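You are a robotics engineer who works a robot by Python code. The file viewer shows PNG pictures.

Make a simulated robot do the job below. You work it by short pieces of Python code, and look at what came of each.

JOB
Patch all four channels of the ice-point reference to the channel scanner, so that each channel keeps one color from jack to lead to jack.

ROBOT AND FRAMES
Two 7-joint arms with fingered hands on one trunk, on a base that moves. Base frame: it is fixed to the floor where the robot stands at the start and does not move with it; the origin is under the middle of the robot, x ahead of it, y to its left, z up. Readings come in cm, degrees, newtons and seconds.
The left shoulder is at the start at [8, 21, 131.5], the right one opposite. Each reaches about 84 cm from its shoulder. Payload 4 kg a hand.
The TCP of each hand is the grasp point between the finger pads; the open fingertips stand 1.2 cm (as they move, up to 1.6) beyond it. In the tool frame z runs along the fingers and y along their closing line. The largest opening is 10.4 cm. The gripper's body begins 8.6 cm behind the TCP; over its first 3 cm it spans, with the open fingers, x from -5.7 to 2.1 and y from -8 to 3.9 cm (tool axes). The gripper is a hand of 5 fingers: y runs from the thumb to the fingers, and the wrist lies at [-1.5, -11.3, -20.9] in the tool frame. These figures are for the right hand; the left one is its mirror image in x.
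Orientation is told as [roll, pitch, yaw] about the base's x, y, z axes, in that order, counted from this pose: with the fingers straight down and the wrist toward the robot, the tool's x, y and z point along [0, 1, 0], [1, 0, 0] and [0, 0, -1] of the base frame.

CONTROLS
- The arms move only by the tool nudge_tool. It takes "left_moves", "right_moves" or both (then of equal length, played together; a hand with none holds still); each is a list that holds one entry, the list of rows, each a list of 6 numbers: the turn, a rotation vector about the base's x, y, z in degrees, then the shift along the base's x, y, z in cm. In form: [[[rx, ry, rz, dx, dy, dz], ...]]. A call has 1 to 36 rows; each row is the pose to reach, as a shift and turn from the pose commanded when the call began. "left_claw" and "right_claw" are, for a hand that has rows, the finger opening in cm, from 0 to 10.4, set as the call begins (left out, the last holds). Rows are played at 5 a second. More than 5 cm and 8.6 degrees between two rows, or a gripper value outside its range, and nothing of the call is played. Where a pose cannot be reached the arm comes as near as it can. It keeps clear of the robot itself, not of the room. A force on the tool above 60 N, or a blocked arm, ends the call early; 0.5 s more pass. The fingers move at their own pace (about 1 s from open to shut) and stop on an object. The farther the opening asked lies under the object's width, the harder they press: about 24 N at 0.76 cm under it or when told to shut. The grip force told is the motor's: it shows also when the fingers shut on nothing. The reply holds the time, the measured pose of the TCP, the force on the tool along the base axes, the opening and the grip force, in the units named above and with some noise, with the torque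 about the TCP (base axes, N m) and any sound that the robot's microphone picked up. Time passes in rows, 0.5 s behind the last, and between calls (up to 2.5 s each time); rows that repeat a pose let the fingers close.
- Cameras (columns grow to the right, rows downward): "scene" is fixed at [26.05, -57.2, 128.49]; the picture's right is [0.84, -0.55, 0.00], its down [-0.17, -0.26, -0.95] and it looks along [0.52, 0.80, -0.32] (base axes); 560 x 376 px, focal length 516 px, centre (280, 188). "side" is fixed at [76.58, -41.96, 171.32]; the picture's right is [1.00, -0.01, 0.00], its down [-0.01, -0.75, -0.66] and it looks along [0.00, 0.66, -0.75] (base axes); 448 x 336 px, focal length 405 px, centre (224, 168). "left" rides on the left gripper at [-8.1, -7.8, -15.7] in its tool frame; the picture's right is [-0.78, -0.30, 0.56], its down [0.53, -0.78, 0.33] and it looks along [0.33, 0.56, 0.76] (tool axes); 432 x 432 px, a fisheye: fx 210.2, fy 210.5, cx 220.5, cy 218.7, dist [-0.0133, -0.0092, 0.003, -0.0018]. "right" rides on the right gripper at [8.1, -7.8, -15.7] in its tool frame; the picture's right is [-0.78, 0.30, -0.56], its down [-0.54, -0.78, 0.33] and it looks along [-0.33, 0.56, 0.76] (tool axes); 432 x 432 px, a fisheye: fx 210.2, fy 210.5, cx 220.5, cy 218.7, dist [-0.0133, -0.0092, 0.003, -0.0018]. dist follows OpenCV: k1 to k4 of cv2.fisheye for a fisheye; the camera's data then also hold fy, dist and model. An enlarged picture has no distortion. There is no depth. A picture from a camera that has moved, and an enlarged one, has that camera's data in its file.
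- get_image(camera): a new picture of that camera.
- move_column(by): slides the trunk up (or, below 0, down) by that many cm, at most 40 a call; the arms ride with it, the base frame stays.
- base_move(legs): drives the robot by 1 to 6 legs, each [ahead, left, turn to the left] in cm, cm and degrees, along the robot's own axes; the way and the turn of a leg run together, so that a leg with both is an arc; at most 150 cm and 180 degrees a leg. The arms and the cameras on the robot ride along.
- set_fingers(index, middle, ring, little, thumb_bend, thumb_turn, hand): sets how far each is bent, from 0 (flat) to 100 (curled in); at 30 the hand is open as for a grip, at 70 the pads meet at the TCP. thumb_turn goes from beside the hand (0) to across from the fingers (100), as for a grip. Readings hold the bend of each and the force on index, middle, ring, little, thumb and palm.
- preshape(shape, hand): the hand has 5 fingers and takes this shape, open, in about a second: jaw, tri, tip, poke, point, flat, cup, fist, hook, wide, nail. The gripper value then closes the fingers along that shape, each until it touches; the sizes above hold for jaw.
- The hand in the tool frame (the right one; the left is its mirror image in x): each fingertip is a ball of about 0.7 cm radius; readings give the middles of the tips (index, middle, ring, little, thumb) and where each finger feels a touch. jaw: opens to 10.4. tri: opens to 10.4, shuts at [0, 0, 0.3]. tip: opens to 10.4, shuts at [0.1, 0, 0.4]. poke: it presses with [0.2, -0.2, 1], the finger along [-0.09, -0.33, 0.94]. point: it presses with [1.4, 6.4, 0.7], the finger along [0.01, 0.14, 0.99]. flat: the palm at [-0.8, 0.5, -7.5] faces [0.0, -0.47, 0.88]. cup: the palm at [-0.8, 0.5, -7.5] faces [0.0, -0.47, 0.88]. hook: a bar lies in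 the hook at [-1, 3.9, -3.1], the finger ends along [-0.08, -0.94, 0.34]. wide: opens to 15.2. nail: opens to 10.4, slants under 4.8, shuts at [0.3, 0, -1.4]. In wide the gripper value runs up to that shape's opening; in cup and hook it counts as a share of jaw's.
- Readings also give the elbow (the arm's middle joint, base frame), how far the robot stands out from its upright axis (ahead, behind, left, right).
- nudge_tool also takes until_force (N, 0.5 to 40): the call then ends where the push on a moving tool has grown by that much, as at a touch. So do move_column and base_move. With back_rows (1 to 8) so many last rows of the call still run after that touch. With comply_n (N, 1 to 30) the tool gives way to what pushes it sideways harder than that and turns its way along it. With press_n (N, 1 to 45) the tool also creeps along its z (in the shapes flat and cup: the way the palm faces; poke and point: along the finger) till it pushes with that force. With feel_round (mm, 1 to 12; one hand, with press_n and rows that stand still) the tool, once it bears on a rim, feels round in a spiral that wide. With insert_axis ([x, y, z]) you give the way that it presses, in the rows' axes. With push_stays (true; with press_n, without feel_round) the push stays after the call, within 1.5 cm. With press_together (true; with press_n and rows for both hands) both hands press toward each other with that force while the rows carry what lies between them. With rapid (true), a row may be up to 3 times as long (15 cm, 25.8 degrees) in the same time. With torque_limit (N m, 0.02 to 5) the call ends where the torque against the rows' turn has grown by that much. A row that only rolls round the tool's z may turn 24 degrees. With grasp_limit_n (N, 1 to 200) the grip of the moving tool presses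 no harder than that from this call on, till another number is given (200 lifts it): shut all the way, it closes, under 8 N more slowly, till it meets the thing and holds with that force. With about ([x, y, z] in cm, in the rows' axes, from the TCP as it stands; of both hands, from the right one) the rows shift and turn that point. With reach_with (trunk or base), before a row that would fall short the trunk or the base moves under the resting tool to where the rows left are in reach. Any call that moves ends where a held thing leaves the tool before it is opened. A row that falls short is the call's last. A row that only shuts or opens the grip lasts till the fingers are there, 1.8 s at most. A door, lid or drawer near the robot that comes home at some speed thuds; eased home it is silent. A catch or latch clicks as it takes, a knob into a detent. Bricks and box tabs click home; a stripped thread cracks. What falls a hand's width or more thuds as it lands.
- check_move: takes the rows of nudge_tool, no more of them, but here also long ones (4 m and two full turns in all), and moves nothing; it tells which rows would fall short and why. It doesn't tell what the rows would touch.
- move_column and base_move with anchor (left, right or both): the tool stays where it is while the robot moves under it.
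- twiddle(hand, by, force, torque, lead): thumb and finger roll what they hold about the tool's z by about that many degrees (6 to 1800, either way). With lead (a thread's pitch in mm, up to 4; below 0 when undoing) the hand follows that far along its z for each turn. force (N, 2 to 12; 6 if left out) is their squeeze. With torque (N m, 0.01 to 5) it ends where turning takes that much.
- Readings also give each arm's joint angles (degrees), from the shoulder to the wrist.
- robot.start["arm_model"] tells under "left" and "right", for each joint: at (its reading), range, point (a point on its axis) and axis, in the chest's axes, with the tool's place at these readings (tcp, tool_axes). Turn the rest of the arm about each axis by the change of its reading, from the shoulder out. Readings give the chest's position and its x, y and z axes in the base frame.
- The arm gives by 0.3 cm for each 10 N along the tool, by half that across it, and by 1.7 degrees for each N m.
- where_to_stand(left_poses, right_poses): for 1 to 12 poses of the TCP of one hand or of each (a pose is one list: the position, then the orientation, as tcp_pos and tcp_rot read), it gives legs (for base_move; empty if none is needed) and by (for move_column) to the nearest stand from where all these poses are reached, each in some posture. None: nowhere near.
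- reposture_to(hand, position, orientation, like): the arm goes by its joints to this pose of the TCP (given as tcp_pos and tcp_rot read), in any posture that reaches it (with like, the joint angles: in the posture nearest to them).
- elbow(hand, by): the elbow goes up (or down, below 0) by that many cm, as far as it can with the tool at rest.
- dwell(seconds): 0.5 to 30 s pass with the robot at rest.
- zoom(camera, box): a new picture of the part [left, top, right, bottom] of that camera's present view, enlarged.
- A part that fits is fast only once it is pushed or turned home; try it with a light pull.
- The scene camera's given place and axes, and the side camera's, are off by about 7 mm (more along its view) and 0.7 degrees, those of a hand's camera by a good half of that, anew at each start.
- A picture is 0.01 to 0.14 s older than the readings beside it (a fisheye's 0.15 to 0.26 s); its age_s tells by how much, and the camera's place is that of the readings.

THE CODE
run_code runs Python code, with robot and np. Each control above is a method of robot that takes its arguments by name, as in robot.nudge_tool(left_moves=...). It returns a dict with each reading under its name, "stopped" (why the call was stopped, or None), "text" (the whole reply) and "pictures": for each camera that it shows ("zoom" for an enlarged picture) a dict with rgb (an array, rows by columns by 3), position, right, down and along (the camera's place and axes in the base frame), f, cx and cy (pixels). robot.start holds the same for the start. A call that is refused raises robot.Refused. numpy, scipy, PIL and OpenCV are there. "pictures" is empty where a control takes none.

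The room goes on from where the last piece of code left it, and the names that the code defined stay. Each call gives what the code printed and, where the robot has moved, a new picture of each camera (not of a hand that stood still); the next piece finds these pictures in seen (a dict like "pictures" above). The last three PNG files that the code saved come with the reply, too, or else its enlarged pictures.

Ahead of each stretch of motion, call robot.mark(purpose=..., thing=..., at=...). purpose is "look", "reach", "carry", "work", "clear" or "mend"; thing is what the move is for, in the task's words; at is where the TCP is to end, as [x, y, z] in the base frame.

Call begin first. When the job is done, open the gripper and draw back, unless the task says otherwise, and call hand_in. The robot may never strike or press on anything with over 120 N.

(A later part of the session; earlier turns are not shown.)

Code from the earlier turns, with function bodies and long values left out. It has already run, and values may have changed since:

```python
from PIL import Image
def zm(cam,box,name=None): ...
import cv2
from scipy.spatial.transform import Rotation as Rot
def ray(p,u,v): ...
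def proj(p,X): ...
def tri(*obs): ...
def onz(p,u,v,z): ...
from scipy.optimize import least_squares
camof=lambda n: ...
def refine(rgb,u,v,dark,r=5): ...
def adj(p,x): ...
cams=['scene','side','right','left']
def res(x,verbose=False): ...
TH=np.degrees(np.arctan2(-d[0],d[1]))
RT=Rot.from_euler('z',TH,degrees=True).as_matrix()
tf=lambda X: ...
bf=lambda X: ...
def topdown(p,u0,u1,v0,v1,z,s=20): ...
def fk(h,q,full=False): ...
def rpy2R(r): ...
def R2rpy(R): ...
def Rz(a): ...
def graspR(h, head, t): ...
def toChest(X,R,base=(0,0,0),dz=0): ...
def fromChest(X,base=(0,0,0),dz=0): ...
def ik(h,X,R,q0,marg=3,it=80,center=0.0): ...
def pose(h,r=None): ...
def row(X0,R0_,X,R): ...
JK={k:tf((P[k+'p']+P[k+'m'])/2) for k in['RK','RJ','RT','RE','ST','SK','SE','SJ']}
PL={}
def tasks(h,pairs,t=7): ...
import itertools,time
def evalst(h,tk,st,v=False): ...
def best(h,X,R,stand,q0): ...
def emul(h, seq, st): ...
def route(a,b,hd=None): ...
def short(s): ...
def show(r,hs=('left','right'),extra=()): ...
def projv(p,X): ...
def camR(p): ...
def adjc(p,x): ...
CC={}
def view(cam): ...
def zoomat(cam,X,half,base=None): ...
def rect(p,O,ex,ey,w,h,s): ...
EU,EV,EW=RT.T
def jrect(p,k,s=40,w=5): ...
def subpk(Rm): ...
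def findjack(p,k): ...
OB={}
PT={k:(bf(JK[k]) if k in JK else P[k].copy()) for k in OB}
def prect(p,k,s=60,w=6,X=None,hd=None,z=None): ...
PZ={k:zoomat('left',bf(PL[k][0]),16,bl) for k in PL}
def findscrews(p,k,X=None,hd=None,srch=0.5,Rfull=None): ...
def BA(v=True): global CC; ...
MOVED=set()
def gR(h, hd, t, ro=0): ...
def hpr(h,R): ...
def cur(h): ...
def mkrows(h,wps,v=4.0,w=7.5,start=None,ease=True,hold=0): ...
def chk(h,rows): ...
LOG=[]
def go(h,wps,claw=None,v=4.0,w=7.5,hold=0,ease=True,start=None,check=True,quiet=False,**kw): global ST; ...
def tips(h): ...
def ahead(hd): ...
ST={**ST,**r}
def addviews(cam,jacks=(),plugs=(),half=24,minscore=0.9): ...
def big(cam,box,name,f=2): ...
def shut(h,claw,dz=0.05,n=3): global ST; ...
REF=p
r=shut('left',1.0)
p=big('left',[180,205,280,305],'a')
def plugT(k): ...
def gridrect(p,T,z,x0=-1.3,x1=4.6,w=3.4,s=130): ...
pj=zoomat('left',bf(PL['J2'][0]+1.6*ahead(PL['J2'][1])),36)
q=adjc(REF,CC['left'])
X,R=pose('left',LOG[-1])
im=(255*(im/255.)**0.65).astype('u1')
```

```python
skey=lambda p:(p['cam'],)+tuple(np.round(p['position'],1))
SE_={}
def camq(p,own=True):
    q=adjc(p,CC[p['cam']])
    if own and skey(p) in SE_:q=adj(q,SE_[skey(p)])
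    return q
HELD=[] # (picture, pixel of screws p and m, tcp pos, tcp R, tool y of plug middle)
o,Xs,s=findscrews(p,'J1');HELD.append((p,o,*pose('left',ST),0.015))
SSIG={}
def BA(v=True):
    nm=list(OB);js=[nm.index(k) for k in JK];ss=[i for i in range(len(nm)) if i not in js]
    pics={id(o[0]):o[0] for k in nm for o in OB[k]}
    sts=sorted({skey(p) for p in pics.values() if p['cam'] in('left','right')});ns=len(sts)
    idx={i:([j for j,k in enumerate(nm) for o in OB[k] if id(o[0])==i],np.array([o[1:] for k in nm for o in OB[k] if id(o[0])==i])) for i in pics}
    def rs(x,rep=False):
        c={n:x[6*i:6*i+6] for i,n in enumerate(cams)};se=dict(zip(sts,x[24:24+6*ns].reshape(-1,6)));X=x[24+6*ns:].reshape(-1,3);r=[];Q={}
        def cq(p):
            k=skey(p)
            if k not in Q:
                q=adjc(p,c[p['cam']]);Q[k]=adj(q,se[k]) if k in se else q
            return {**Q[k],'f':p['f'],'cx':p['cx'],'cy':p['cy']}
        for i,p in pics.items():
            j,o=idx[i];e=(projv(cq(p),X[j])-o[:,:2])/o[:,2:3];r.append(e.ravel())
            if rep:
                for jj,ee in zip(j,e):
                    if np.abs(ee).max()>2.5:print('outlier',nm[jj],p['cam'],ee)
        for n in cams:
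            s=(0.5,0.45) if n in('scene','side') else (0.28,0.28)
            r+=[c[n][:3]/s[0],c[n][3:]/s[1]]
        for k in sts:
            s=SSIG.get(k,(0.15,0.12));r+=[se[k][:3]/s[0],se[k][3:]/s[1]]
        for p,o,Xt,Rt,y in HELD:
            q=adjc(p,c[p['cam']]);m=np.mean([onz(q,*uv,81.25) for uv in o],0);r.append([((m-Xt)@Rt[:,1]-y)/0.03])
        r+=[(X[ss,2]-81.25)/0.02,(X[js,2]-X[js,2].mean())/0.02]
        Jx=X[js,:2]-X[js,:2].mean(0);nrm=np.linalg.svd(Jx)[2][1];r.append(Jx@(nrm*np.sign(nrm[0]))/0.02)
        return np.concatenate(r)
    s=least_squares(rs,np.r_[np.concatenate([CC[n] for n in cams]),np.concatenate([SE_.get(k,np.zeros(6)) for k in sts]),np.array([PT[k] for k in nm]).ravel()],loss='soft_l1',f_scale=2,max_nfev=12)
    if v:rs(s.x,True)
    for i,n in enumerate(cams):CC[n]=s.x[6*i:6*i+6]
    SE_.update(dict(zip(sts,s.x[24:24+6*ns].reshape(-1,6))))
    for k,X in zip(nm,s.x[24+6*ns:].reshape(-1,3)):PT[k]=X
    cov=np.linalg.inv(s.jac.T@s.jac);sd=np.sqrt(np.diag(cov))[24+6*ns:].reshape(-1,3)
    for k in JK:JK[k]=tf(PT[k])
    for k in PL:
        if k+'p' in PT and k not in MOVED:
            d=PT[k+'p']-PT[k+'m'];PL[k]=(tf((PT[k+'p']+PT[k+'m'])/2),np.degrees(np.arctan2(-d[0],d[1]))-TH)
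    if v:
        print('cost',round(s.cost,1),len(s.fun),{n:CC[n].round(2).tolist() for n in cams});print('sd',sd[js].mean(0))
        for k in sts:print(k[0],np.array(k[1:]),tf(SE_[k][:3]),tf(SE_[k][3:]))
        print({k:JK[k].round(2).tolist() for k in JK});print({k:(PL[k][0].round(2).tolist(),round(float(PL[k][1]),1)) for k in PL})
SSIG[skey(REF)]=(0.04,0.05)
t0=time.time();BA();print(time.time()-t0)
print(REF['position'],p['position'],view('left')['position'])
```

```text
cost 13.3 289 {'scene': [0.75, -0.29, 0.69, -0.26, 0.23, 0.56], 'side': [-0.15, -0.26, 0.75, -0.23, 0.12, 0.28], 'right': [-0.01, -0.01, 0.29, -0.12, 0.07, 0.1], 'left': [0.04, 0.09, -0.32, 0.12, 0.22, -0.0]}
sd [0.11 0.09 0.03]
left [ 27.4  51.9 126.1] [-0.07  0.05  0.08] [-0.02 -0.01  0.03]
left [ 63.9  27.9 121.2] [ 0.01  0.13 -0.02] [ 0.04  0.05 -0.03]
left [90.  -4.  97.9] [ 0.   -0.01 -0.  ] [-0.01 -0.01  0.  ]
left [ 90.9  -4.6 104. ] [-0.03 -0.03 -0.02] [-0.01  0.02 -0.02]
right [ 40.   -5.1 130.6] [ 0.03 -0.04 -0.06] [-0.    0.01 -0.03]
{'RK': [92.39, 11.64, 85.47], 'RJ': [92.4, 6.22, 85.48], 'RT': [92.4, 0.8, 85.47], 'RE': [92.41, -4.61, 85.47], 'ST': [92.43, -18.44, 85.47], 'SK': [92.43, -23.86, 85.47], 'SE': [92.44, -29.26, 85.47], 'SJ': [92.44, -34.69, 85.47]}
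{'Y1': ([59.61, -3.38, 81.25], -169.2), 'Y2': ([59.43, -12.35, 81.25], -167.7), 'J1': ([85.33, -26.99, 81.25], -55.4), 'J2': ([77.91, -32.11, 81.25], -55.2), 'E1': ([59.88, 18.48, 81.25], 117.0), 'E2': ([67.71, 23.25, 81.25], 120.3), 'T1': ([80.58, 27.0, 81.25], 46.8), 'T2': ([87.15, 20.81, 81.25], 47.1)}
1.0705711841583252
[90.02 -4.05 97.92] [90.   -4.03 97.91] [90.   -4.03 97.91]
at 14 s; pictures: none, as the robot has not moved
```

```python
from scipy.ndimage import map_coordinates
gx,gy=np.meshgrid(np.arange(2.35,-0.6,-0.025),np.arange(1.0,-1.001,-0.025),indexing='ij')
GP=np.stack([gx,gy,np.full_like(gx,-0.02)],-1)
def chan(rgb,col):
    f=rgb.astype('f4');return f[...,1] if col!='Y' else f[...,0]
def samp(g,q,O,R,bl=1.0):
    uv=projv(q,O+GP@R.T)-.5;a=map_coordinates(g,[uv[...,1],uv[...,0]],order=1,mode='nearest')
    a=cv2.GaussianBlur(a,(0,0),bl)-cv2.GaussianBlur(a,(0,0),8+bl);return (a-a.mean())/a.std()
TEX={}
def maketex(p,k):
    o,Xs,s=findscrews(p,k);O=(Xs[0]+Xs[1])/2;R=RT@Rz(PL[k][1]);q=adjc(p,CC[p['cam']]);g=chan(p['rgb'],k[0])
    TEX[k[0]]={b:samp(g,q,O,R,b) for b in(1.0,4.0)}
def fitplug(p,col,O,R,sig,q=None):
    q=q or adjc(p,CC[p['cam']]);g=chan(p['rgb'],col);sig=np.array(sig,float)
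    def T(x):return O+R@x[:3],R@Rot.from_rotvec(np.radians(x[3:])).as_matrix()
    x=np.zeros(6)
    for b,wt in((4.0,0.3),(1.0,0.25)):
        f=lambda y:np.r_[wt*(samp(g,q,*T(y-10),b)-TEX[col][b]).ravel(),(y-10)/sig]
        x=least_squares(f,x+10,diff_step=[5e-4]*3+[1e-2]*3,x_scale=[.1]*3+[2]*3,max_nfev=25).x-10
    ncc=(samp(g,q,*T(x),1.0)*TEX[col][1.0]).mean()
    return (*T(x),x,ncc)
def overlay(p,O,R,q=None,f=2,name=None,gam=.65):
    q=q or adjc(p,CC[p['cam']]);im=cv2.resize(p['rgb'],None,fx=f,fy=f,interpolation=cv2.INTER_CUBIC);im=(255*(im/255.)**gam).astype('u1')
    P2=lambda x:projv(q,O+R@np.array(x,float))*f-.5
    def circ(x,r):
        c=P2(x);d=(O+R@np.array(x,float)-q['position'])@q['along'];cv2.circle(im,tuple((c*8).astype(int)),int(8*r/d*q['f']*f),(255,0,0),1,cv2.LINE_AA,3)
    circ([3.93,.555,-.63],.2);circ([3.89,-.555,-.63],.24);circ([0,.6,0],.2);circ([0,-.6,0],.2)
    pts=np.array([P2(x) for x in([2.42,1.05,-.03],[2.42,-1.05,-.03],[-.68,-1.05,-.03],[-.68,1.05,-.03])])
    cv2.polylines(im,[(pts*8).astype('i4')],True,(0,255,0),1,cv2.LINE_AA,3)
    if name:Image.fromarray(im).save(name+'.png')
    return im
maketex(pj,'J2')
o,Xs,s=findscrews(p,'J1')
O,R,x,ncc=fitplug(p,'J',(Xs[0]+Xs[1])/2,RT@Rz(PL['J1'][1]),[.3,.3,.005,.1,.1,5]);print(tf(O),x,ncc)
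overlay(p,O,R,name='a');MOVED.add('J1')
# tool pose from the noise-free camera pose
MOUNT={}
def setmount(h,prs):
    Rs=Rot.from_matrix([camR(adjc(q,np.zeros(6))).T@pose(h,r)[1] for q,r in prs]).mean().as_matrix()
    MOUNT[h]=(Rs,np.array([-8.1 if h=='left' else 8.1,-7.8,-15.7]))
    MOUNT[h]=(Rs,np.mean([(camR(adjc(q,np.zeros(6)))@Rs).T@(q['position']-pose(h,r)[0]) for q,r in prs],0))
setmount('left',[(robot.start['pictures']['left'],robot.start),(p,ST),(REF,LOG[-1])]);print(MOUNT)
def toolof(p):
    Rs,t=MOUNT[p['cam']];R=camR(adjc(p,np.zeros(6)))@Rs;return p['position']-R@t,R
Xt,Rt=toolof(p);GR={'left':(Rt.T@(O-Xt),Rt.T@R)};print(GR)
def aim(h,jack,gap,dv=0,dz=0,pitch=0):
    # tool pose that puts the pin tips `gap` cm before the jack's face
    t,Rg=GR[h];Rp=RT@Rot.from_euler('y',-pitch,degrees=True).as_matrix();O=bf(JK[jack]+[-gap,dv,dz])-Rp@[4.13,0,-.63];R=Rp@Rg.T
    return np.r_[tf(O-R@t),hpr(h,R)]
a=aim('left','RJ',4.0);print(a)
c=cur('left');wp=[[c[0]-.5,c[1]+.5,85,c[3],7],[82,-18,89,-35,7],[82,-2,88,-8,7],a]
print(chk('left',mkrows('left',wp,v=3)))
```

```text
[ 85.09 -27.06  81.25] [ 0.    0.03 -0.   -0.01 -0.01 -0.26] 0.98500824
{'left': (array([[-0.78, -0.3 ,  0.56],
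       [ 0.54, -0.78,  0.33],
       [ 0.33,  0.56,  0.76]]), array([ -8.04,  -7.78, -15.67]))}
{'left': (array([0.39, 0.08, 0.05]), array([[-0.99, -0.  , -0.13],
       [-0.  ,  1.  ,  0.  ],
       [ 0.13,  0.  , -0.99]]))}
[84.66  6.14 86.21  0.2   7.21  0.05]
every row is in reach
left fingertips at the last pose, as now bent (base frame): [[76.7, 38.7, 85.9], [75.1, 38.1, 85.8], [73.8, 35.0, 92.2], [72.6, 34.5, 92.5], [77.1, 35.2, 86.0]]
at 14 s; pictures: scene, side, a.png
```

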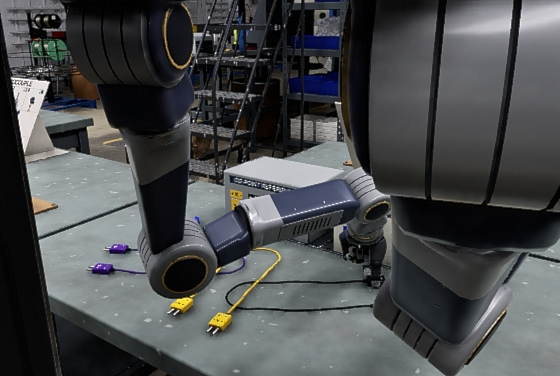

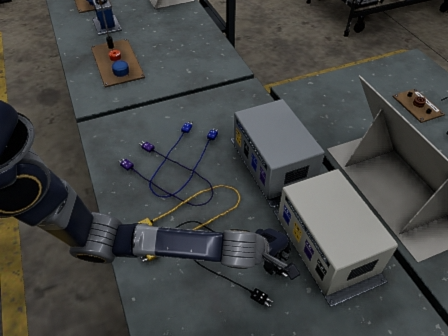

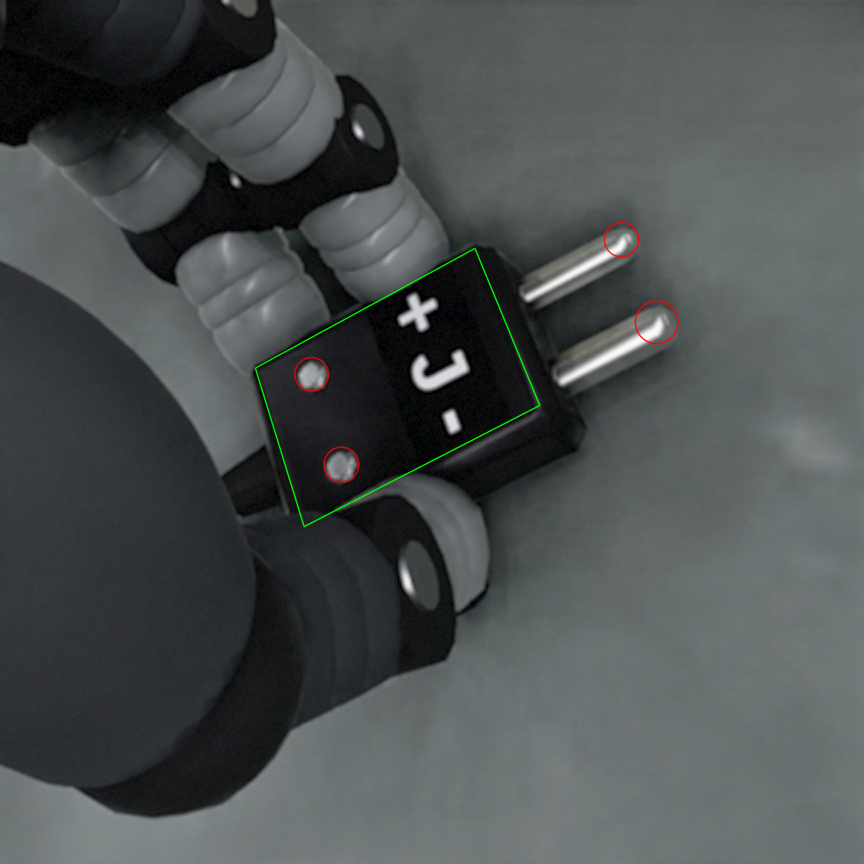

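```python
robot.mark(purpose='carry',thing='black lead, plug for the ice-point reference',at=list(bf(aim('left','RJ',-1.5)[:3])))
a=aim('left','RJ',5.0)
c=cur('left');wp=[[c[0]-.5,c[1]+.5,85,c[3],7],[82,-18,89,-35,7],[81.5,-2,88,-8,7],a]
r=go('left',wp,v=3,hold=1);print(a)
p=big('left',[180,205,280,305],'a')
```

```text
16 rows
t 17.0 stopped: None
left tcp(table) [83.72  6.15 86.08] head -0.1 tilt 7.0 roll 0.2 F(table) [ 0.12 -0.8   0.1 ] T [0.02 0.02 0.04] w 1.98 gf 23.8
   q [59.6, 30.2, -29.3, 73.5, -21.0, -86.7, 80.3] ff [11.8, 10.5, 0.1, 0.1, 22.4, 0.1]
left joints allow a turn about the tool's z of [190.0, -90.0]
[83.66  6.14 86.21  0.2   7.21  0.05]
at 17 s; pictures: scene, left, side, a.png
```

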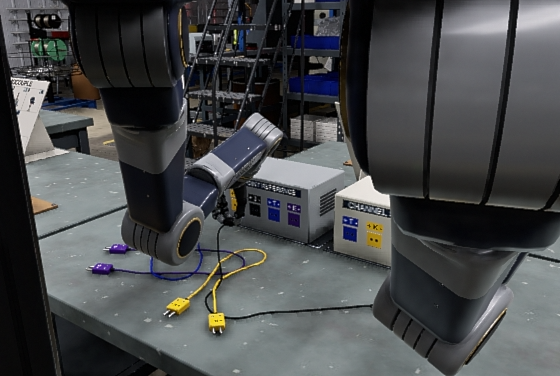

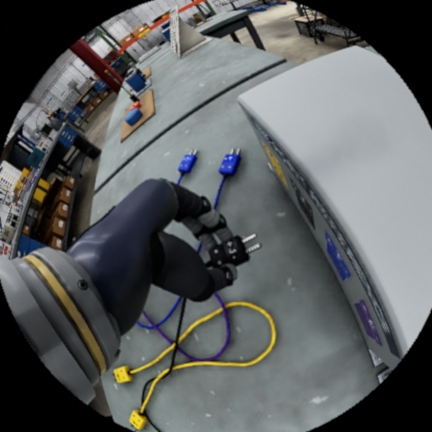

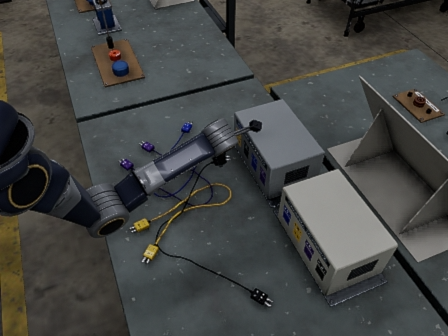

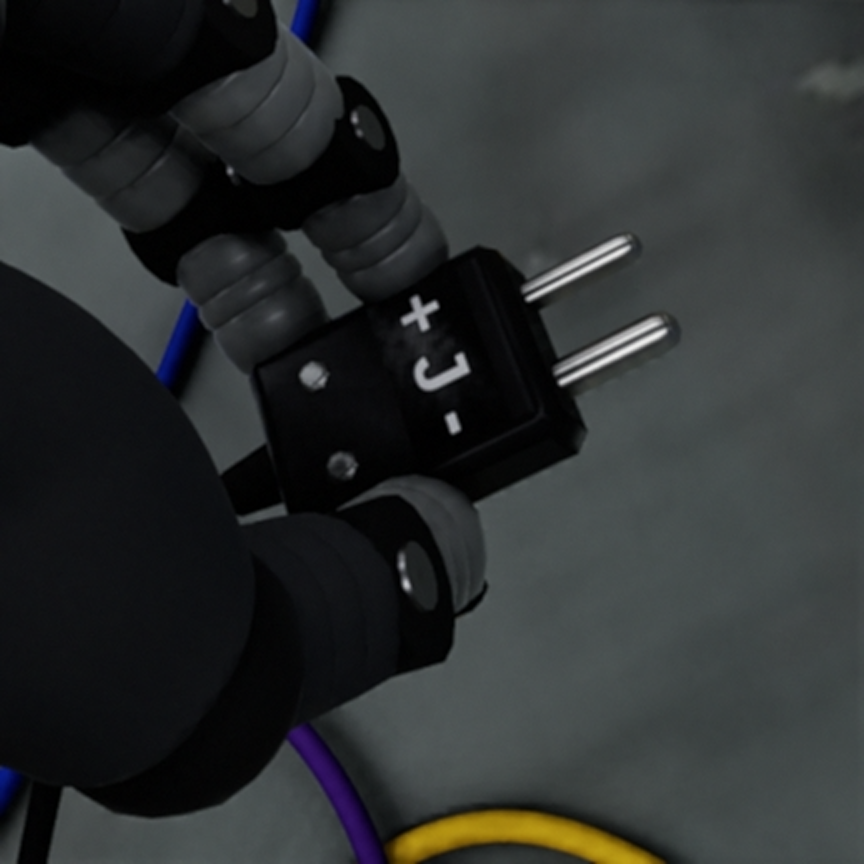

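```python
def held(h,col,sig=(.06,.02,.05,1.5,2,1.5),name='a',upd=True):
    t,Rg=GR[h];b=view(h);b['cam']=h;Xt,Rt=toolof(b);O,R=Xt+Rt@t,Rt@Rg
    p=zoomat(h,O+R@[1.7,0,-.3],40,b);O2,R2,x,ncc=fitplug(p,col,O,R,sig)
    print('plug change',x,'ncc %.3f'%ncc,'tips at',tf(O2+R2@[4.13,0,-.63]),'hpr',Rot.from_matrix(RT.T@R2).as_euler('ZYX',degrees=True)*[1,-1,1])
    if upd:GR[h]=(Rt.T@(O2-Xt),Rt.T@R2)
    overlay(p,O2,R2,name=name);return p,O2,R2
def cur(h):
    b=view(h);b['cam']=h
    X,R=toolof(b) if h in MOUNT else pose(h,ST)
    return np.r_[tf(X),hpr(h,R)]
p,O,R=held('left','J');print(cur('left'))
b=view('left');ims=[]
for k in['RK','RJ','RT','RE']:
    q=zoomat('left',bf(JK[k]),36,b);print(k,findjack(q,k)[1:]);ims.append(jrect(q,k,50,5))
Image.fromarray(np.hstack(ims)).save('b.png')
q=zoomat('scene',bf(JK['RJ']+[-3,0,0]),46);overlay(q,O,R,name='c',f=2)
```

```text
plug change [ 0.01 -0.   -0.02 -0.5   0.29 -0.56] ncc 0.966 tips at [87.58  6.1  85.4 ] hpr [-0.79 -0.51 -0.34]
[83.83  6.09 86.18 -0.05  6.99  0.21]
RK (np.float32(0.7145661), (np.float32(-0.73), 0.75))
RJ (np.float32(0.7333668), (np.float32(-0.47), 0.75))
RT (np.float32(0.7256441), (np.float32(-0.19), np.float32(0.73)))
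RE (np.float32(0.7065215), (np.float32(0.05), np.float32(0.68)))
at 17 s; pictures: a.png, b.png, c.png
```

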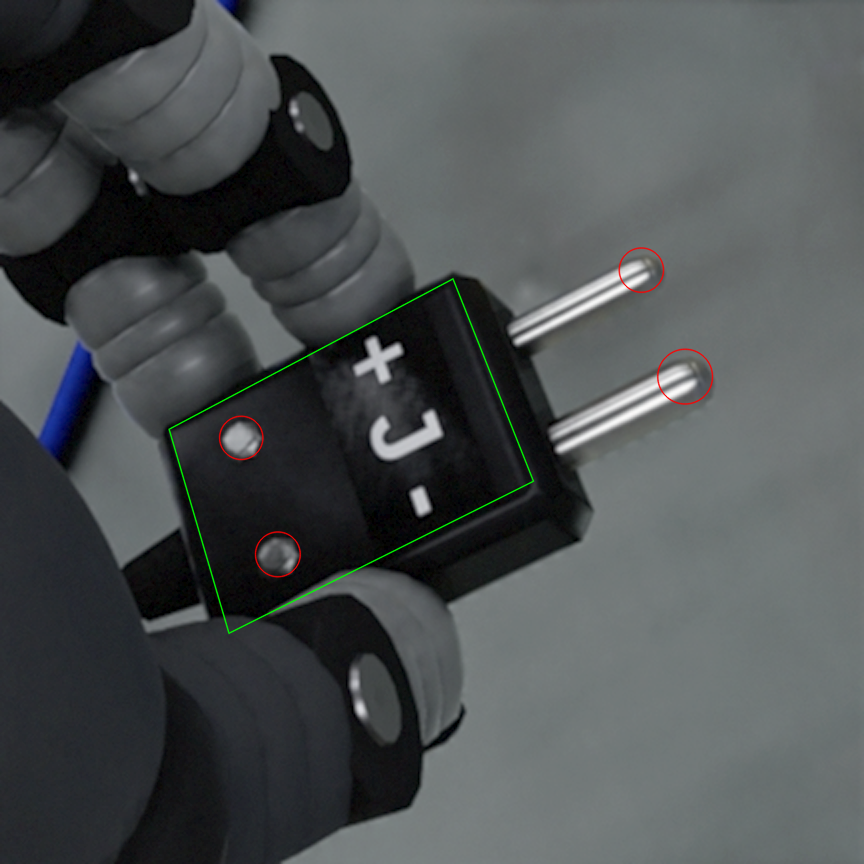

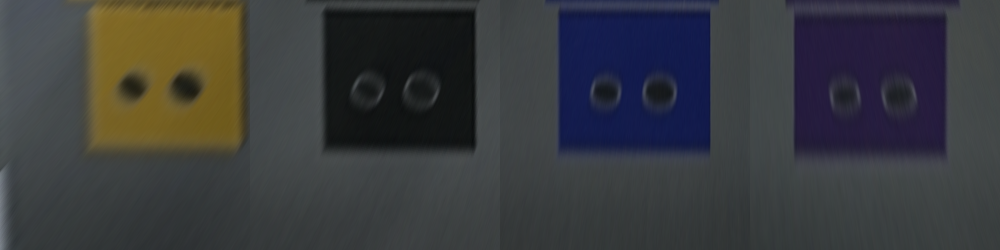

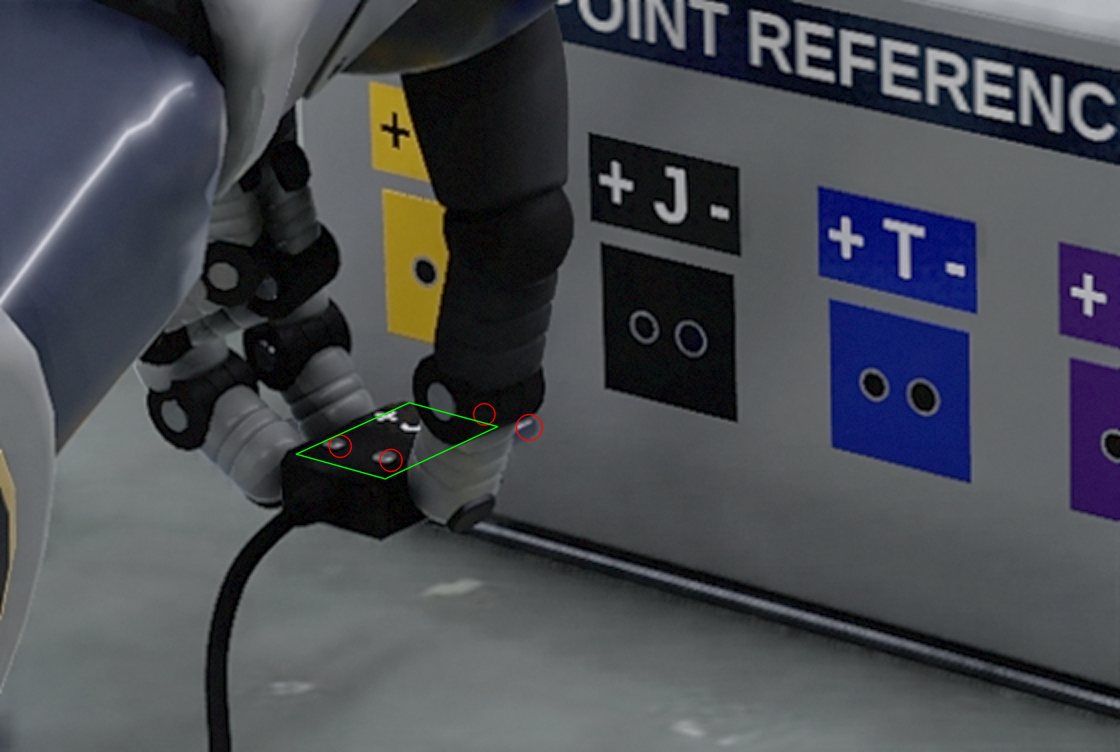

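```python
np.set_printoptions(precision=3)
b=view('left');b['cam']='left'
for q,r_ in[(robot.start['pictures']['left'],robot.start),(REF,LOG[-2]),(LOG[-1]['pictures'].get('left',b),LOG[-1]),(b,LOG[-1]),(LOG[0]['pictures'].get('left',b),LOG[0])]:
    X,R=pose('left',r_);print(R.T@(q['position']-X),np.degrees(Rot.from_matrix(MOUNT['left'][0].T@camR(adjc(q,np.zeros(6))).T@R).as_rotvec()),q['age_s'])
print(LOG[-1]['pictures'].keys(),seen['left']['position'],b['position'],p['position'])
np.set_printoptions(precision=2)
print(robot.check_move(left_moves=[[[0,0,0,0,0,0]]])['text'],tips('left')@RT.T)
```

```text
[ -8.06   -7.714 -15.573] [ 0.102 -0.06   0.045] 0.211
[ -8.034  -7.812 -15.731] [-0.033  0.04  -0.022] 0.224
[ -8.164  -7.848 -15.76 ] [ 0.011 -0.006  0.003] 0.217
[ -8.164  -7.848 -15.76 ] [ 0.011 -0.006  0.003] 0.217
[ 17.61   18.29  -16.474] [ 5.975  1.823 55.487] 0.217
dict_keys([]) [ 84.27  31.36 102.69] [ 84.27  31.36 102.69] [ 84.27  31.36 102.69]
every row is in reach
left fingertips at the last pose, as now bent (base frame): [[75.8, 38.4, 85.9], [74.1, 37.7, 85.8], [72.7, 34.8, 92.3], [71.5, 34.3, 92.7], [76.2, 34.9, 86.0]] [[75.87 38.38 85.81]
 [74.1  37.65 85.67]
 [72.81 34.79 92.24]
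 [71.68 34.23 92.56]
 [76.24 34.87 85.86]]
at 17 s; pictures: scene, side
```

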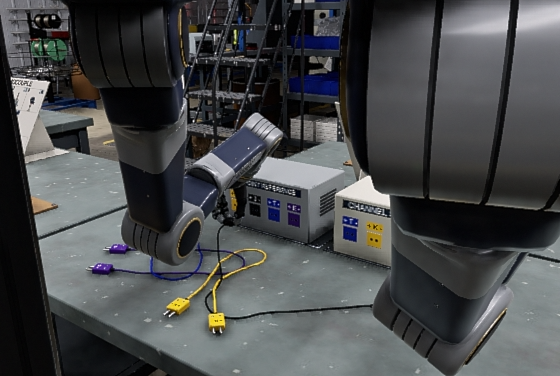

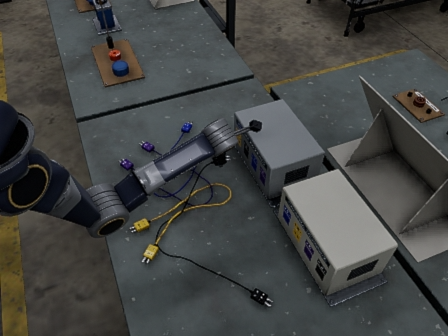

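```python
for k in JK:JK[k]=JK[k]+[.115,-.1,0]
b=view('left');b['cam']='left';SSIG[skey(b)]=(0.03,0.04)
for k in['RK','RJ','RT','RE']:
    q=zoomat('left',bf(JK[k]),36,b);uv,s,d=findjack(q,k);print(k,s,d);OB[k].append((q,uv[0],uv[1],1.0))
BA()
MOUNT['left']=(MOUNT['left'][0],np.array([-8.1,-7.8,-15.7]))
GR['left']=(GR['left'][0]+[-.06,-.02,-.03],GR['left'][1])
p,O,R=held('left','J',sig=(.1,.03,.05,1.5,2,1.5));print(GR['left'][0],cur('left'))
q=zoomat('scene',bf(JK['RJ']+[-3,0,0]),46);overlay(q,O,R,name='c',f=2)
print(aim('left','RJ',0.5))
```

```text
RK 0.7773758 (np.float32(-0.05), np.float32(0.03))
RJ 0.8447933 (np.float32(-0.02), np.float32(0.03))
RT 0.82159466 (np.float32(0.03), np.float32(-0.0))
RE 0.81201625 (np.float32(0.06), np.float32(-0.05))
cost 16.5 303 {'scene': [0.64, -0.29, 0.86, -0.27, 0.31, 0.59], 'side': [-0.21, -0.25, 0.9, -0.23, 0.17, 0.34], 'right': [-0.08, -0.07, 0.33, -0.16, 0.08, 0.15], 'left': [-0.01, 0.11, -0.29, 0.14, 0.25, 0.04]}
sd [0.07 0.05 0.03]
left [ 27.4  51.9 126.1] [ 0.02 -0.01  0.04] [-0.01 -0.03  0.01]
left [ 63.9  27.9 121.2] [ 0.05  0.08 -0.07] [ 0.04  0.06 -0.05]
left [ 84.3  31.4 102.7] [-0.02  0.01  0.03] [0.02 0.01 0.01]
left [90.  -4.  97.9] [ 0.02 -0.03 -0.02] [-0.01 -0.01 -0.01]
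left [ 90.9  -4.6 104. ] [-0.02 -0.05 -0.05] [-0.01  0.02 -0.03]
right [ 40.   -5.1 130.6] [ 0.05 -0.02 -0.07] [-0.    0.01 -0.04]
{'RK': [92.46, 11.59, 85.46], 'RJ': [92.46, 6.17, 85.46], 'RT': [92.45, 0.78, 85.46], 'RE': [92.45, -4.62, 85.46], 'ST': [92.44, -18.44, 85.46], 'SK': [92.43, -23.85, 85.46], 'SE': [92.44, -29.25, 85.46], 'SJ': [92.43, -34.67, 85.47]}
{'Y1': ([59.69, -3.36, 81.25], -169.3), 'Y2': ([59.49, -12.31, 81.25], -167.7), 'J1': ([85.33, -26.99, 81.25], -55.4), 'J2': ([77.92, -32.07, 81.25], -55.2), 'E1': ([59.98, 18.48, 81.25], 116.9), 'E2': ([67.81, 23.23, 81.25], 120.2), 'T1': ([80.68, 26.96, 81.25], 46.7), 'T2': ([87.22, 20.77, 81.25], 47.1)}
plug change [-0.04  0.02  0.02 -0.24 -0.17 -0.05] ncc 0.966 tips at [87.54  6.11 85.43] hpr [-0.83 -0.33 -0.58]
[0.37 0.07 0.02] [83.77  6.11 86.15 -0.05  6.99  0.21]
[88.19  6.11 86.16  0.71  7.34  0.79]
at 17 s; pictures: a.png, c.png
```

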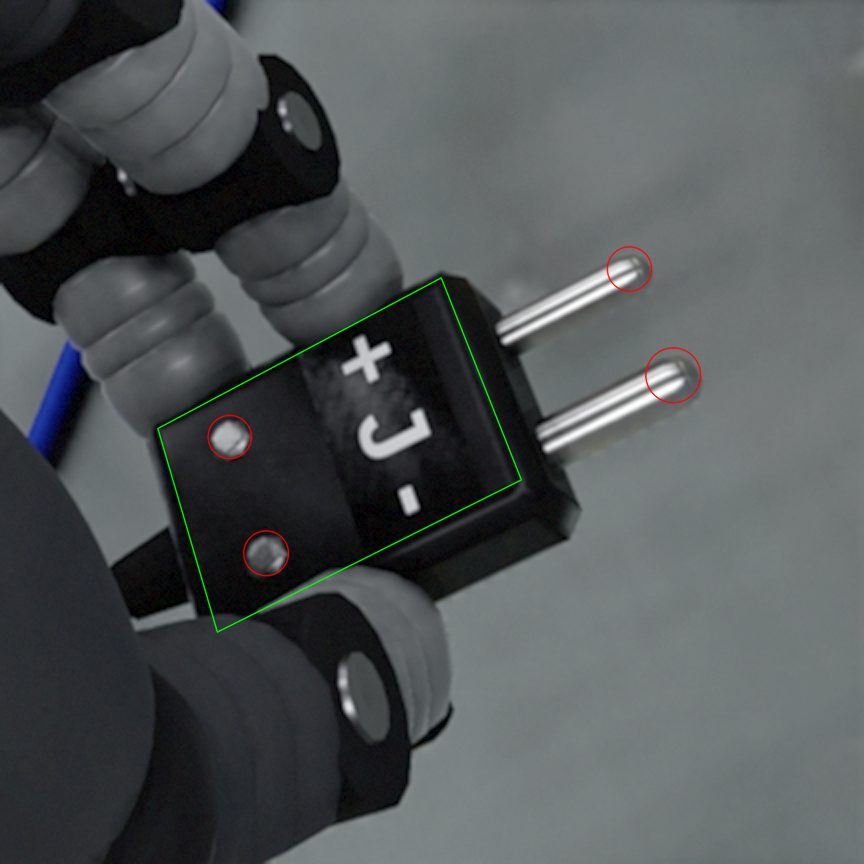

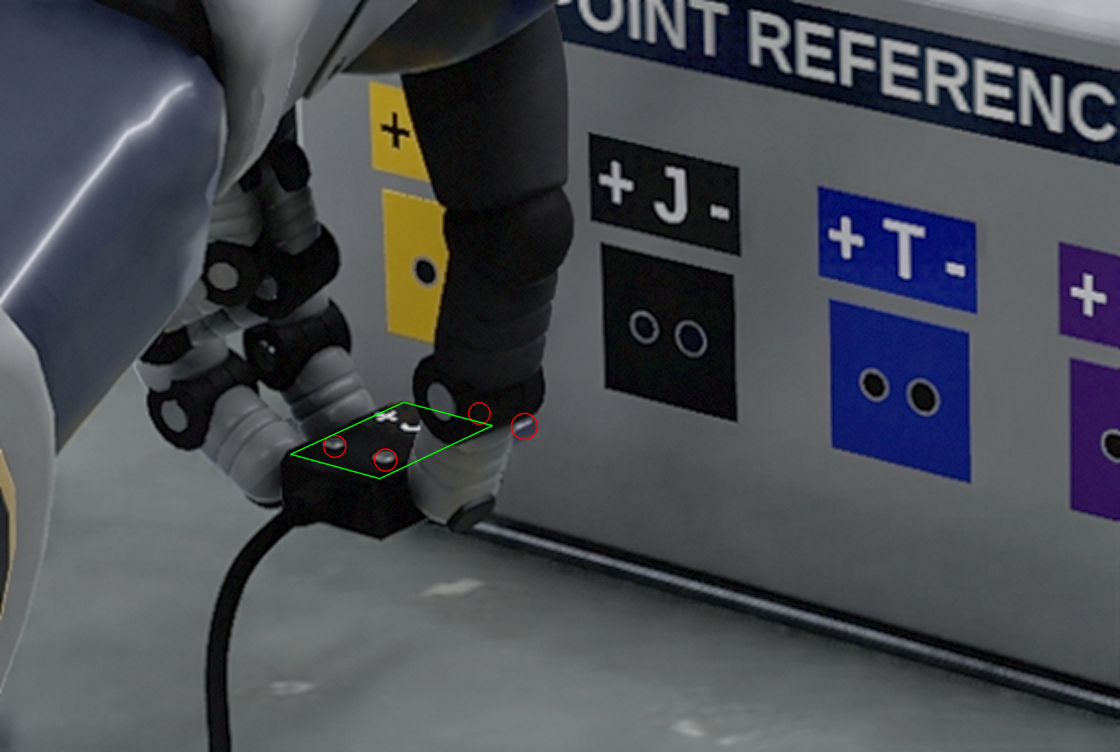

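```python
def pins(h):
    b=view(h);b['cam']=h;Xt,Rt=toolof(b);t,Rg=GR[h];return tf(Xt+Rt@t+Rt@Rg@[4.13,0,-.63])
robot.mark(purpose='work',thing='black lead, plug into the ice-point reference',at=list(bf(aim('left','RJ',-1.5)[:3])))
r=go('left',[aim('left','RJ',0.5)],v=1.5)
print('pins - jack',pins('left')-JK['RJ'],cur('left'))
```

```text
5 rows
t 18.4 stopped: None
left tcp(table) [88.05  6.23 86.23] head 0.9 tilt 7.4 roll 0.7 F(table) [ 0.23 -0.52  0.2 ] T [-0.01  0.04  0.01] w 1.94 gf 24.2
   q [53.9, 37.9, -28.1, 61.7, -19.8, -84.6, 85.5] ff [12.2, 10.3, 0.0, 0.0, 22.5, 0.0]
left joints allow a turn about the tool's z of [160.0, -60.0]
pins - jack [-0.5   0.07  0.09] [88.18  6.16 86.24  1.02  7.38  0.76]
at 18 s; pictures: scene, left, side
```

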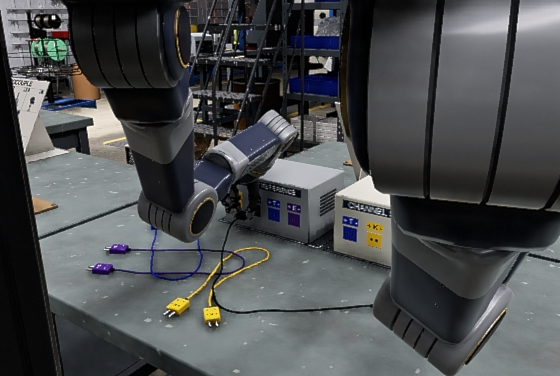

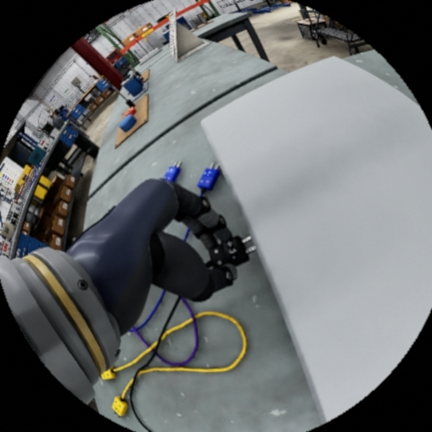

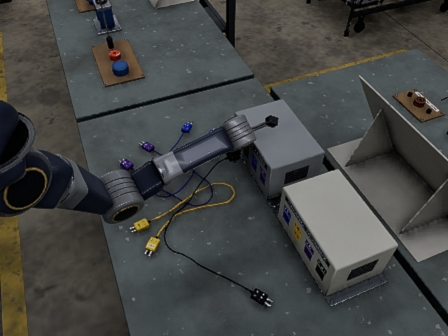

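```python
def plugnow(h):
    b=view(h);b['cam']=h;Xt,Rt=toolof(b);t,Rg=GR[h];return Xt+Rt@t,Rt@Rg
q=zoomat('scene',bf(JK['RJ']+[-2,0,0]),46);overlay(q,*plugnow('left'),name='b',f=2)
a0=aim('left','RJ',0.3,dz=.02);a1=aim('left','RJ',-1.0,dz=.02)
r=go('left',[a0,a1],v=0.2,ease=False,until_force=5)
print('pins - jack',pins('left')-JK['RJ'],r.get('left_touch'))
q=zoomat('scene',bf(JK['RJ']+[-2,0,0]),46);overlay(q,*plugnow('left'),name='c',f=2)
```

```text
8 rows
t 20.9 stopped: stopped in row 8 (left hand): the force on the tool changed by as much as was asked; the commanded pose now lies on the row's line, as far along as the tool got
left tcp(table) [89.37  6.4  86.12] head 0.8 tilt 7.0 roll 0.6 F(table) [-2.57  1.12  0.5 ] T [-0.   -0.01 -0.03] w 1.94 gf 23.5
   q [52.2, 40.5, -27.6, 57.5, -19.1, -83.6, 86.1] ff [12.5, 10.4, 0.0, 0.2, 22.4, 0.0]
left joints allow a turn about the tool's z of [160.0, -50.0]
stopped in row 8 (left hand) the force on the tool changed by as much as was asked; the commanded pose now lies on the row's line, as far along as the tool got
pins - jack [ 0.58  0.23 -0.06] [[-0.86, 1.39, 0.38], [0.93, 1.26, 0.3], None, None, [0.08, -1.24, 0.3]]
at 21 s; pictures: scene, left, side, b.png, c.png
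```

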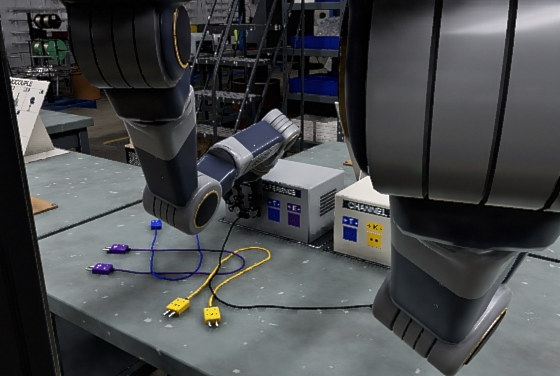

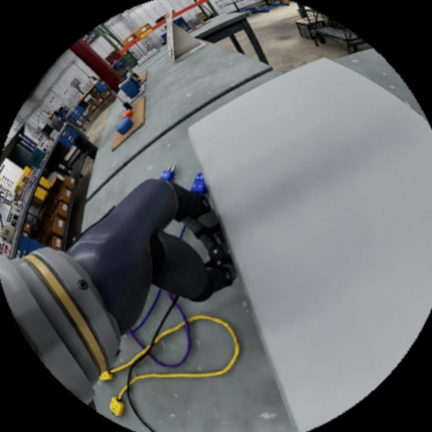

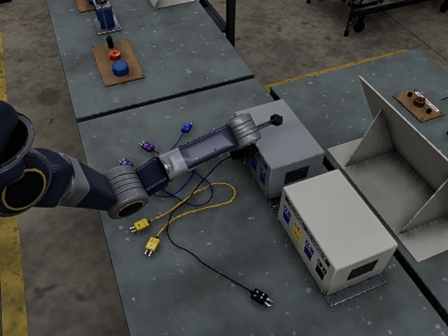

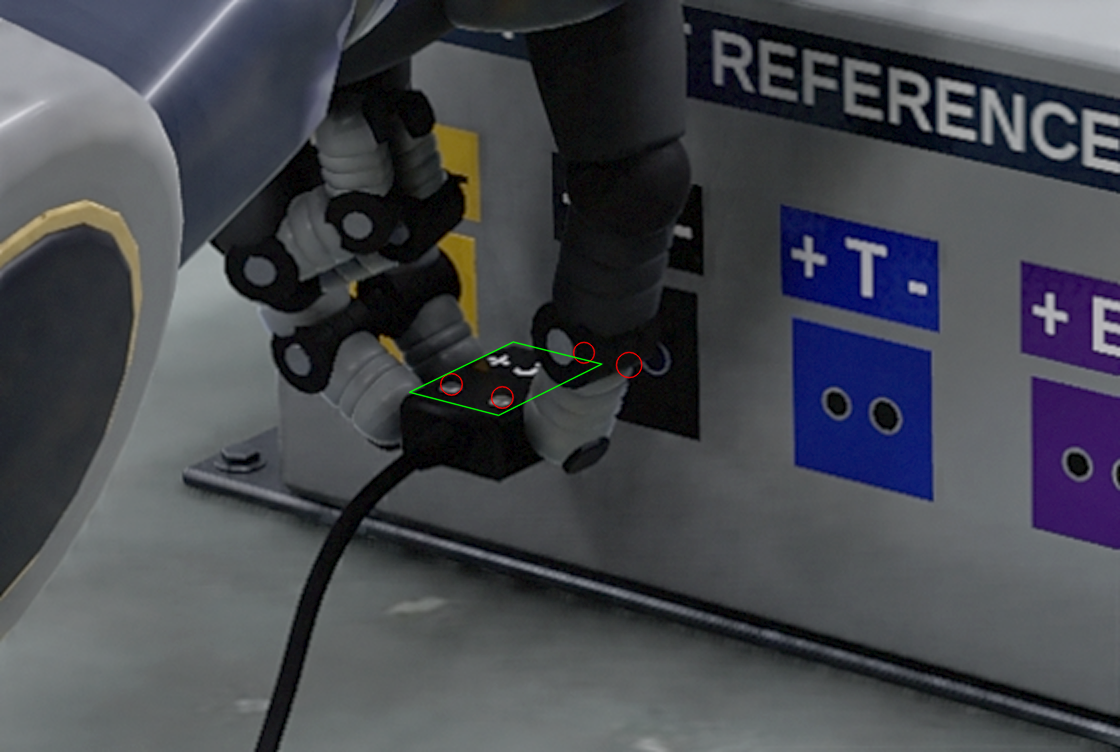

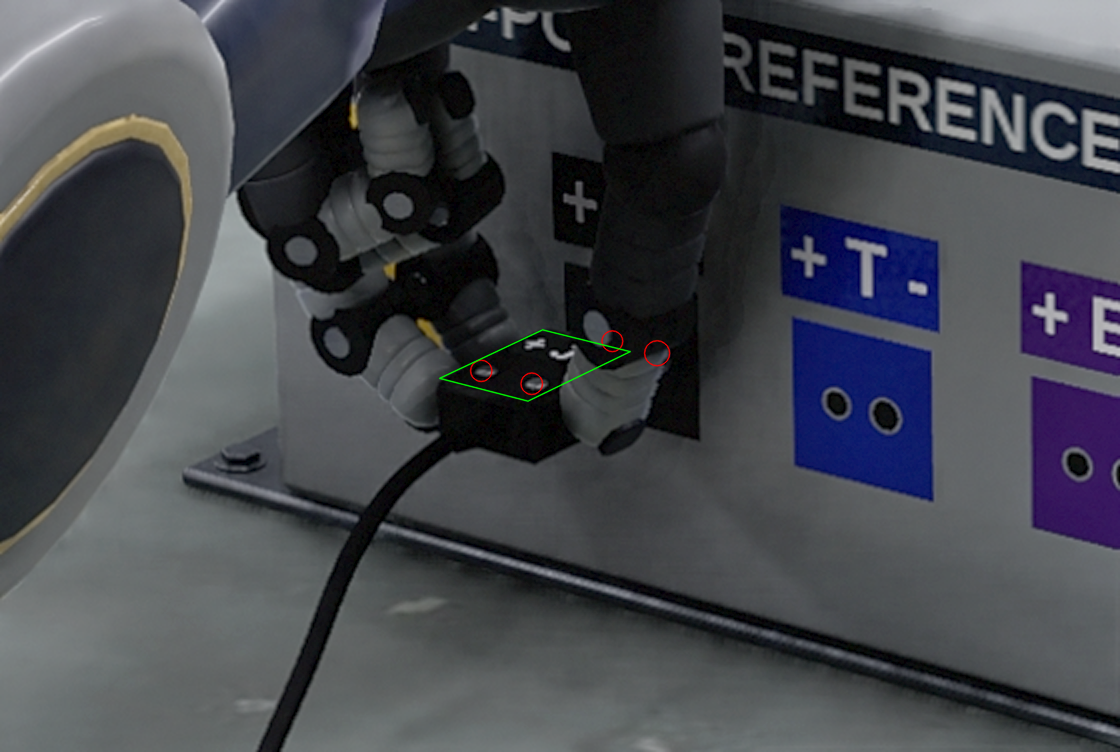

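```python
def step(h,d,n,claw=None,quiet=False,hold=0,**kw):
    global ST
    d=bf(d);rows=[[0,0,0]+[float(x) for x in d*(i+1)/n] for i in range(n)];rows+=[rows[-1]]*hold
    a={h+'_moves':[rows]}
    if claw is not None:a[h+'_claw']=claw
    r=robot.nudge_tool(**a,**kw);ST={**ST,**r};LOG.append(r)
    if not quiet:show(r,(h,))
    return r
r=step('left',[1.5,0,0],9,until_force=18)
print('pins - jack',pins('left')-JK['RJ'],r.get('left_touch'))
q=zoomat('scene',bf(JK['RJ']+[-2,0,0]),46);overlay(q,*plugnow('left'),name='c',f=2)
q=zoomat('side',bf(JK['RJ']+[-2,0,0]),36);overlay(q,*plugnow('left'),name='b',f=2)
```

```text
t 23.0 stopped: None
left tcp(table) [90.42  6.24 86.19] head 0.9 tilt 7.1 roll 0.5 F(table) [-12.6    2.39   2.2 ] T [0.02 0.01 0.1 ] w 1.93 gf 23.7
   q [50.7, 42.8, -27.1, 53.5, -18.6, -82.4, 87.0] ff [13.1, 11.8, 0.1, 0.0, 23.1, 0.1]
left joints allow a turn about the tool's z of [150.0, -40.0]
heard snap
pins - jack [ 1.8   0.18 -0.11] [[-0.78, 1.32, 0.39], [0.97, 1.34, 0.43], None, None, [0.25, -1.27, 0.28]]
at 23 s; pictures: scene, left, side, c.png, b.png
```

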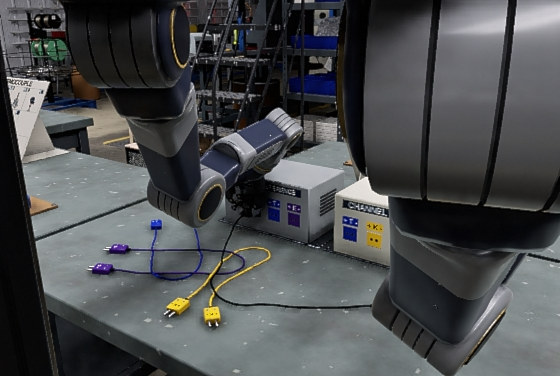

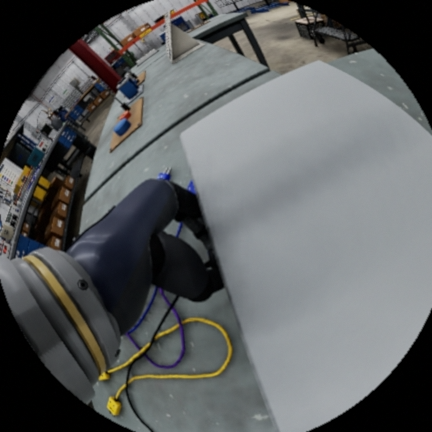

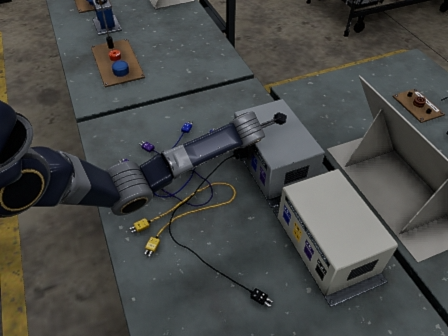

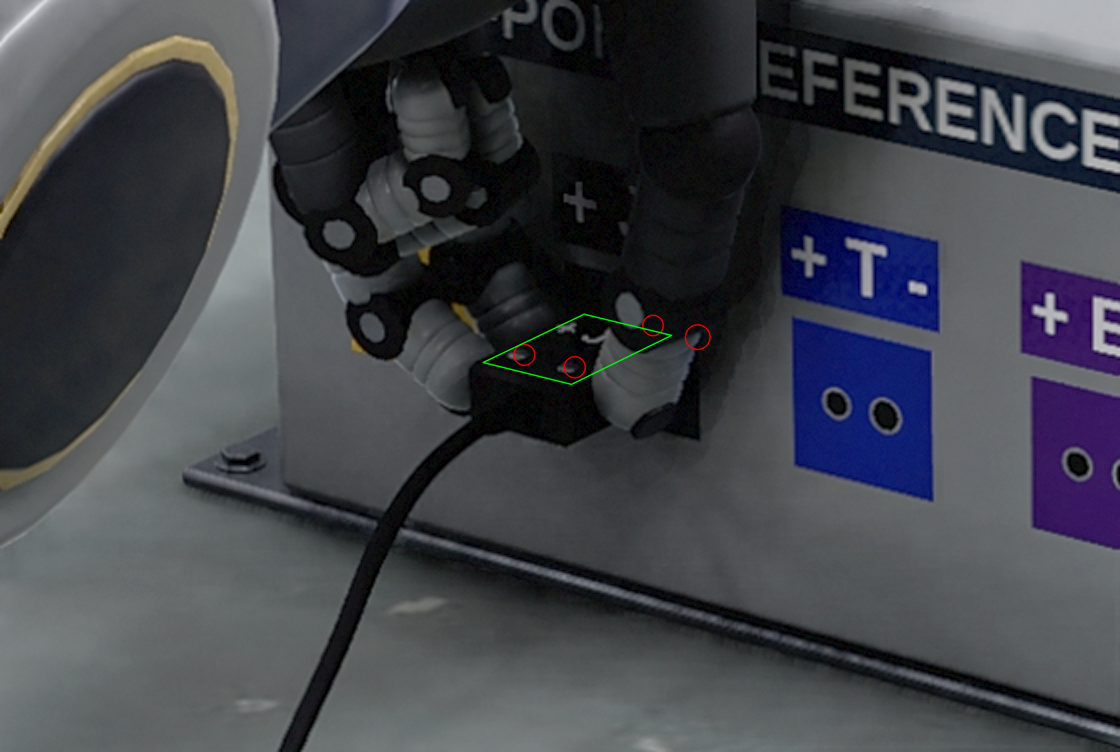

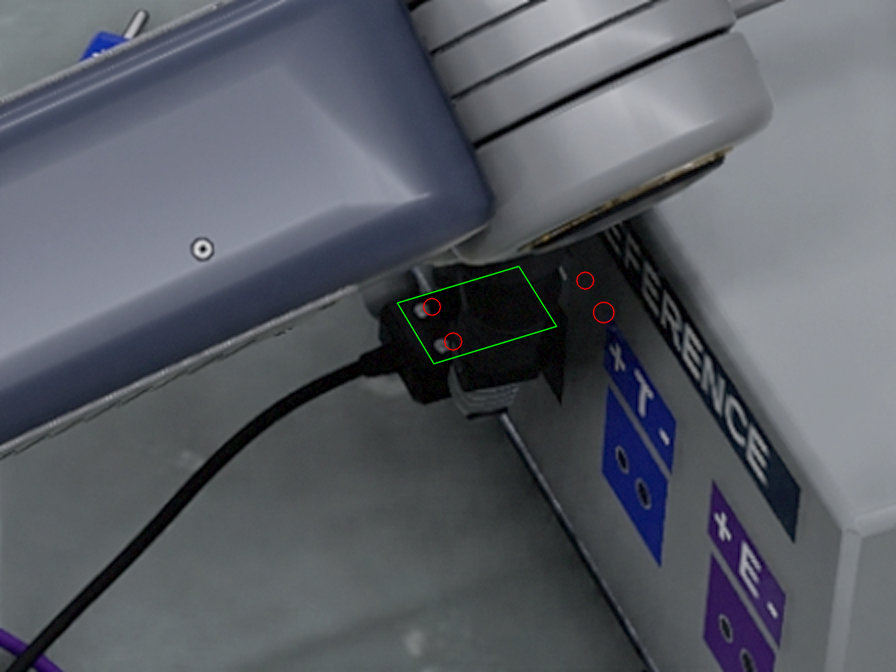

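```python
def td(cam='side',box=(100,100,330,320),name='a',u=(50,97),v=(-42,34),s=14,z=80.3):
    p=robot.zoom(camera=cam,box=list(box))['pictures']['zoom'];p['cam']=cam
    im=rect(p,bf([sum(u)/2,sum(v)/2,z]),-EV,-EU,v[1]-v[0],u[1]-u[0],s);im=(255*(im/255.)**.75).astype('u1').copy()
    for uu in range(int(u[0]/10+1)*10,int(u[1]),10):cv2.putText(im,str(uu),(0,int((u[1]-uu)*s)+4),0,.4,(255,80,80),1)
    for vv in range(int(v[0]/10)*10,int(v[1]),10):cv2.putText(im,str(vv),(int((v[1]-vv)*s)-8,im.shape[0]-4),0,.4,(255,80,80),1)
    Image.fromarray(im).save(name+'.png');return p
td()
big('scene',[150,235,290,335],'b')
def locate(k,cam='side',half=20,srch=1.0,X=None,hd=None,upd=True,name=None,dh=12):
    X=PL[k][0] if X is None else np.array(X,float);hd=PL[k][1] if hd is None else hd
    p=zoomat(cam,bf(X+1.4*ahead(hd)),half);q=adjc(p,CC[cam]);g=chan(p['rgb'],k[0]);bs=(-1,)
    for a in np.arange(-dh,dh+.1,4):
        R=RT@Rz(hd+a);s=40;W,H=2.025+2*srch,2.95+2*srch;C=bf(X)+R@[.8875,0,-.02]
        im=chan(rect(p,C,-R[:,1],-R[:,0],W+1e-6,H+1e-6,s),k[0]);im=cv2.GaussianBlur(im,(0,0),2)-cv2.GaussianBlur(im,(0,0),10)
        M=cv2.matchTemplate(im,cv2.GaussianBlur(TEX[k[0]][1.0].astype('f4'),(0,0),1.7),cv2.TM_CCOEFF_NORMED);x,y,sc=subpk(M)
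        if sc>bs[0]:bs=(sc,bf(X)-R[:,1]*(x-(M.shape[1]-1)/2)/s-R[:,0]*(y-(M.shape[0]-1)/2)/s,R)
    O,R,x,ncc=fitplug(p,k[0],bs[1],bs[2],[.3,.3,.003,.05,.05,5])
    res_=(tf(O),float(np.degrees(np.arctan2(*(RT.T@R[:,0])[1::-1]))));print(k,cam,res_[0],round(res_[1],1),'ncc %.2f'%ncc,'moved',res_[0]-PL[k][0])
    if name:overlay(p,O,R,name=name)
    if upd:PL[k]=res_;MOVED.add(k)
    return res_
locate('J2',upd=False,name='c')
```

```text
J2 side [ 77.92 -32.06  81.25] -55.0 ncc 0.99 moved [0.   0.01 0.  ]
at 23 s; pictures: a.png, b.png, c.png
```

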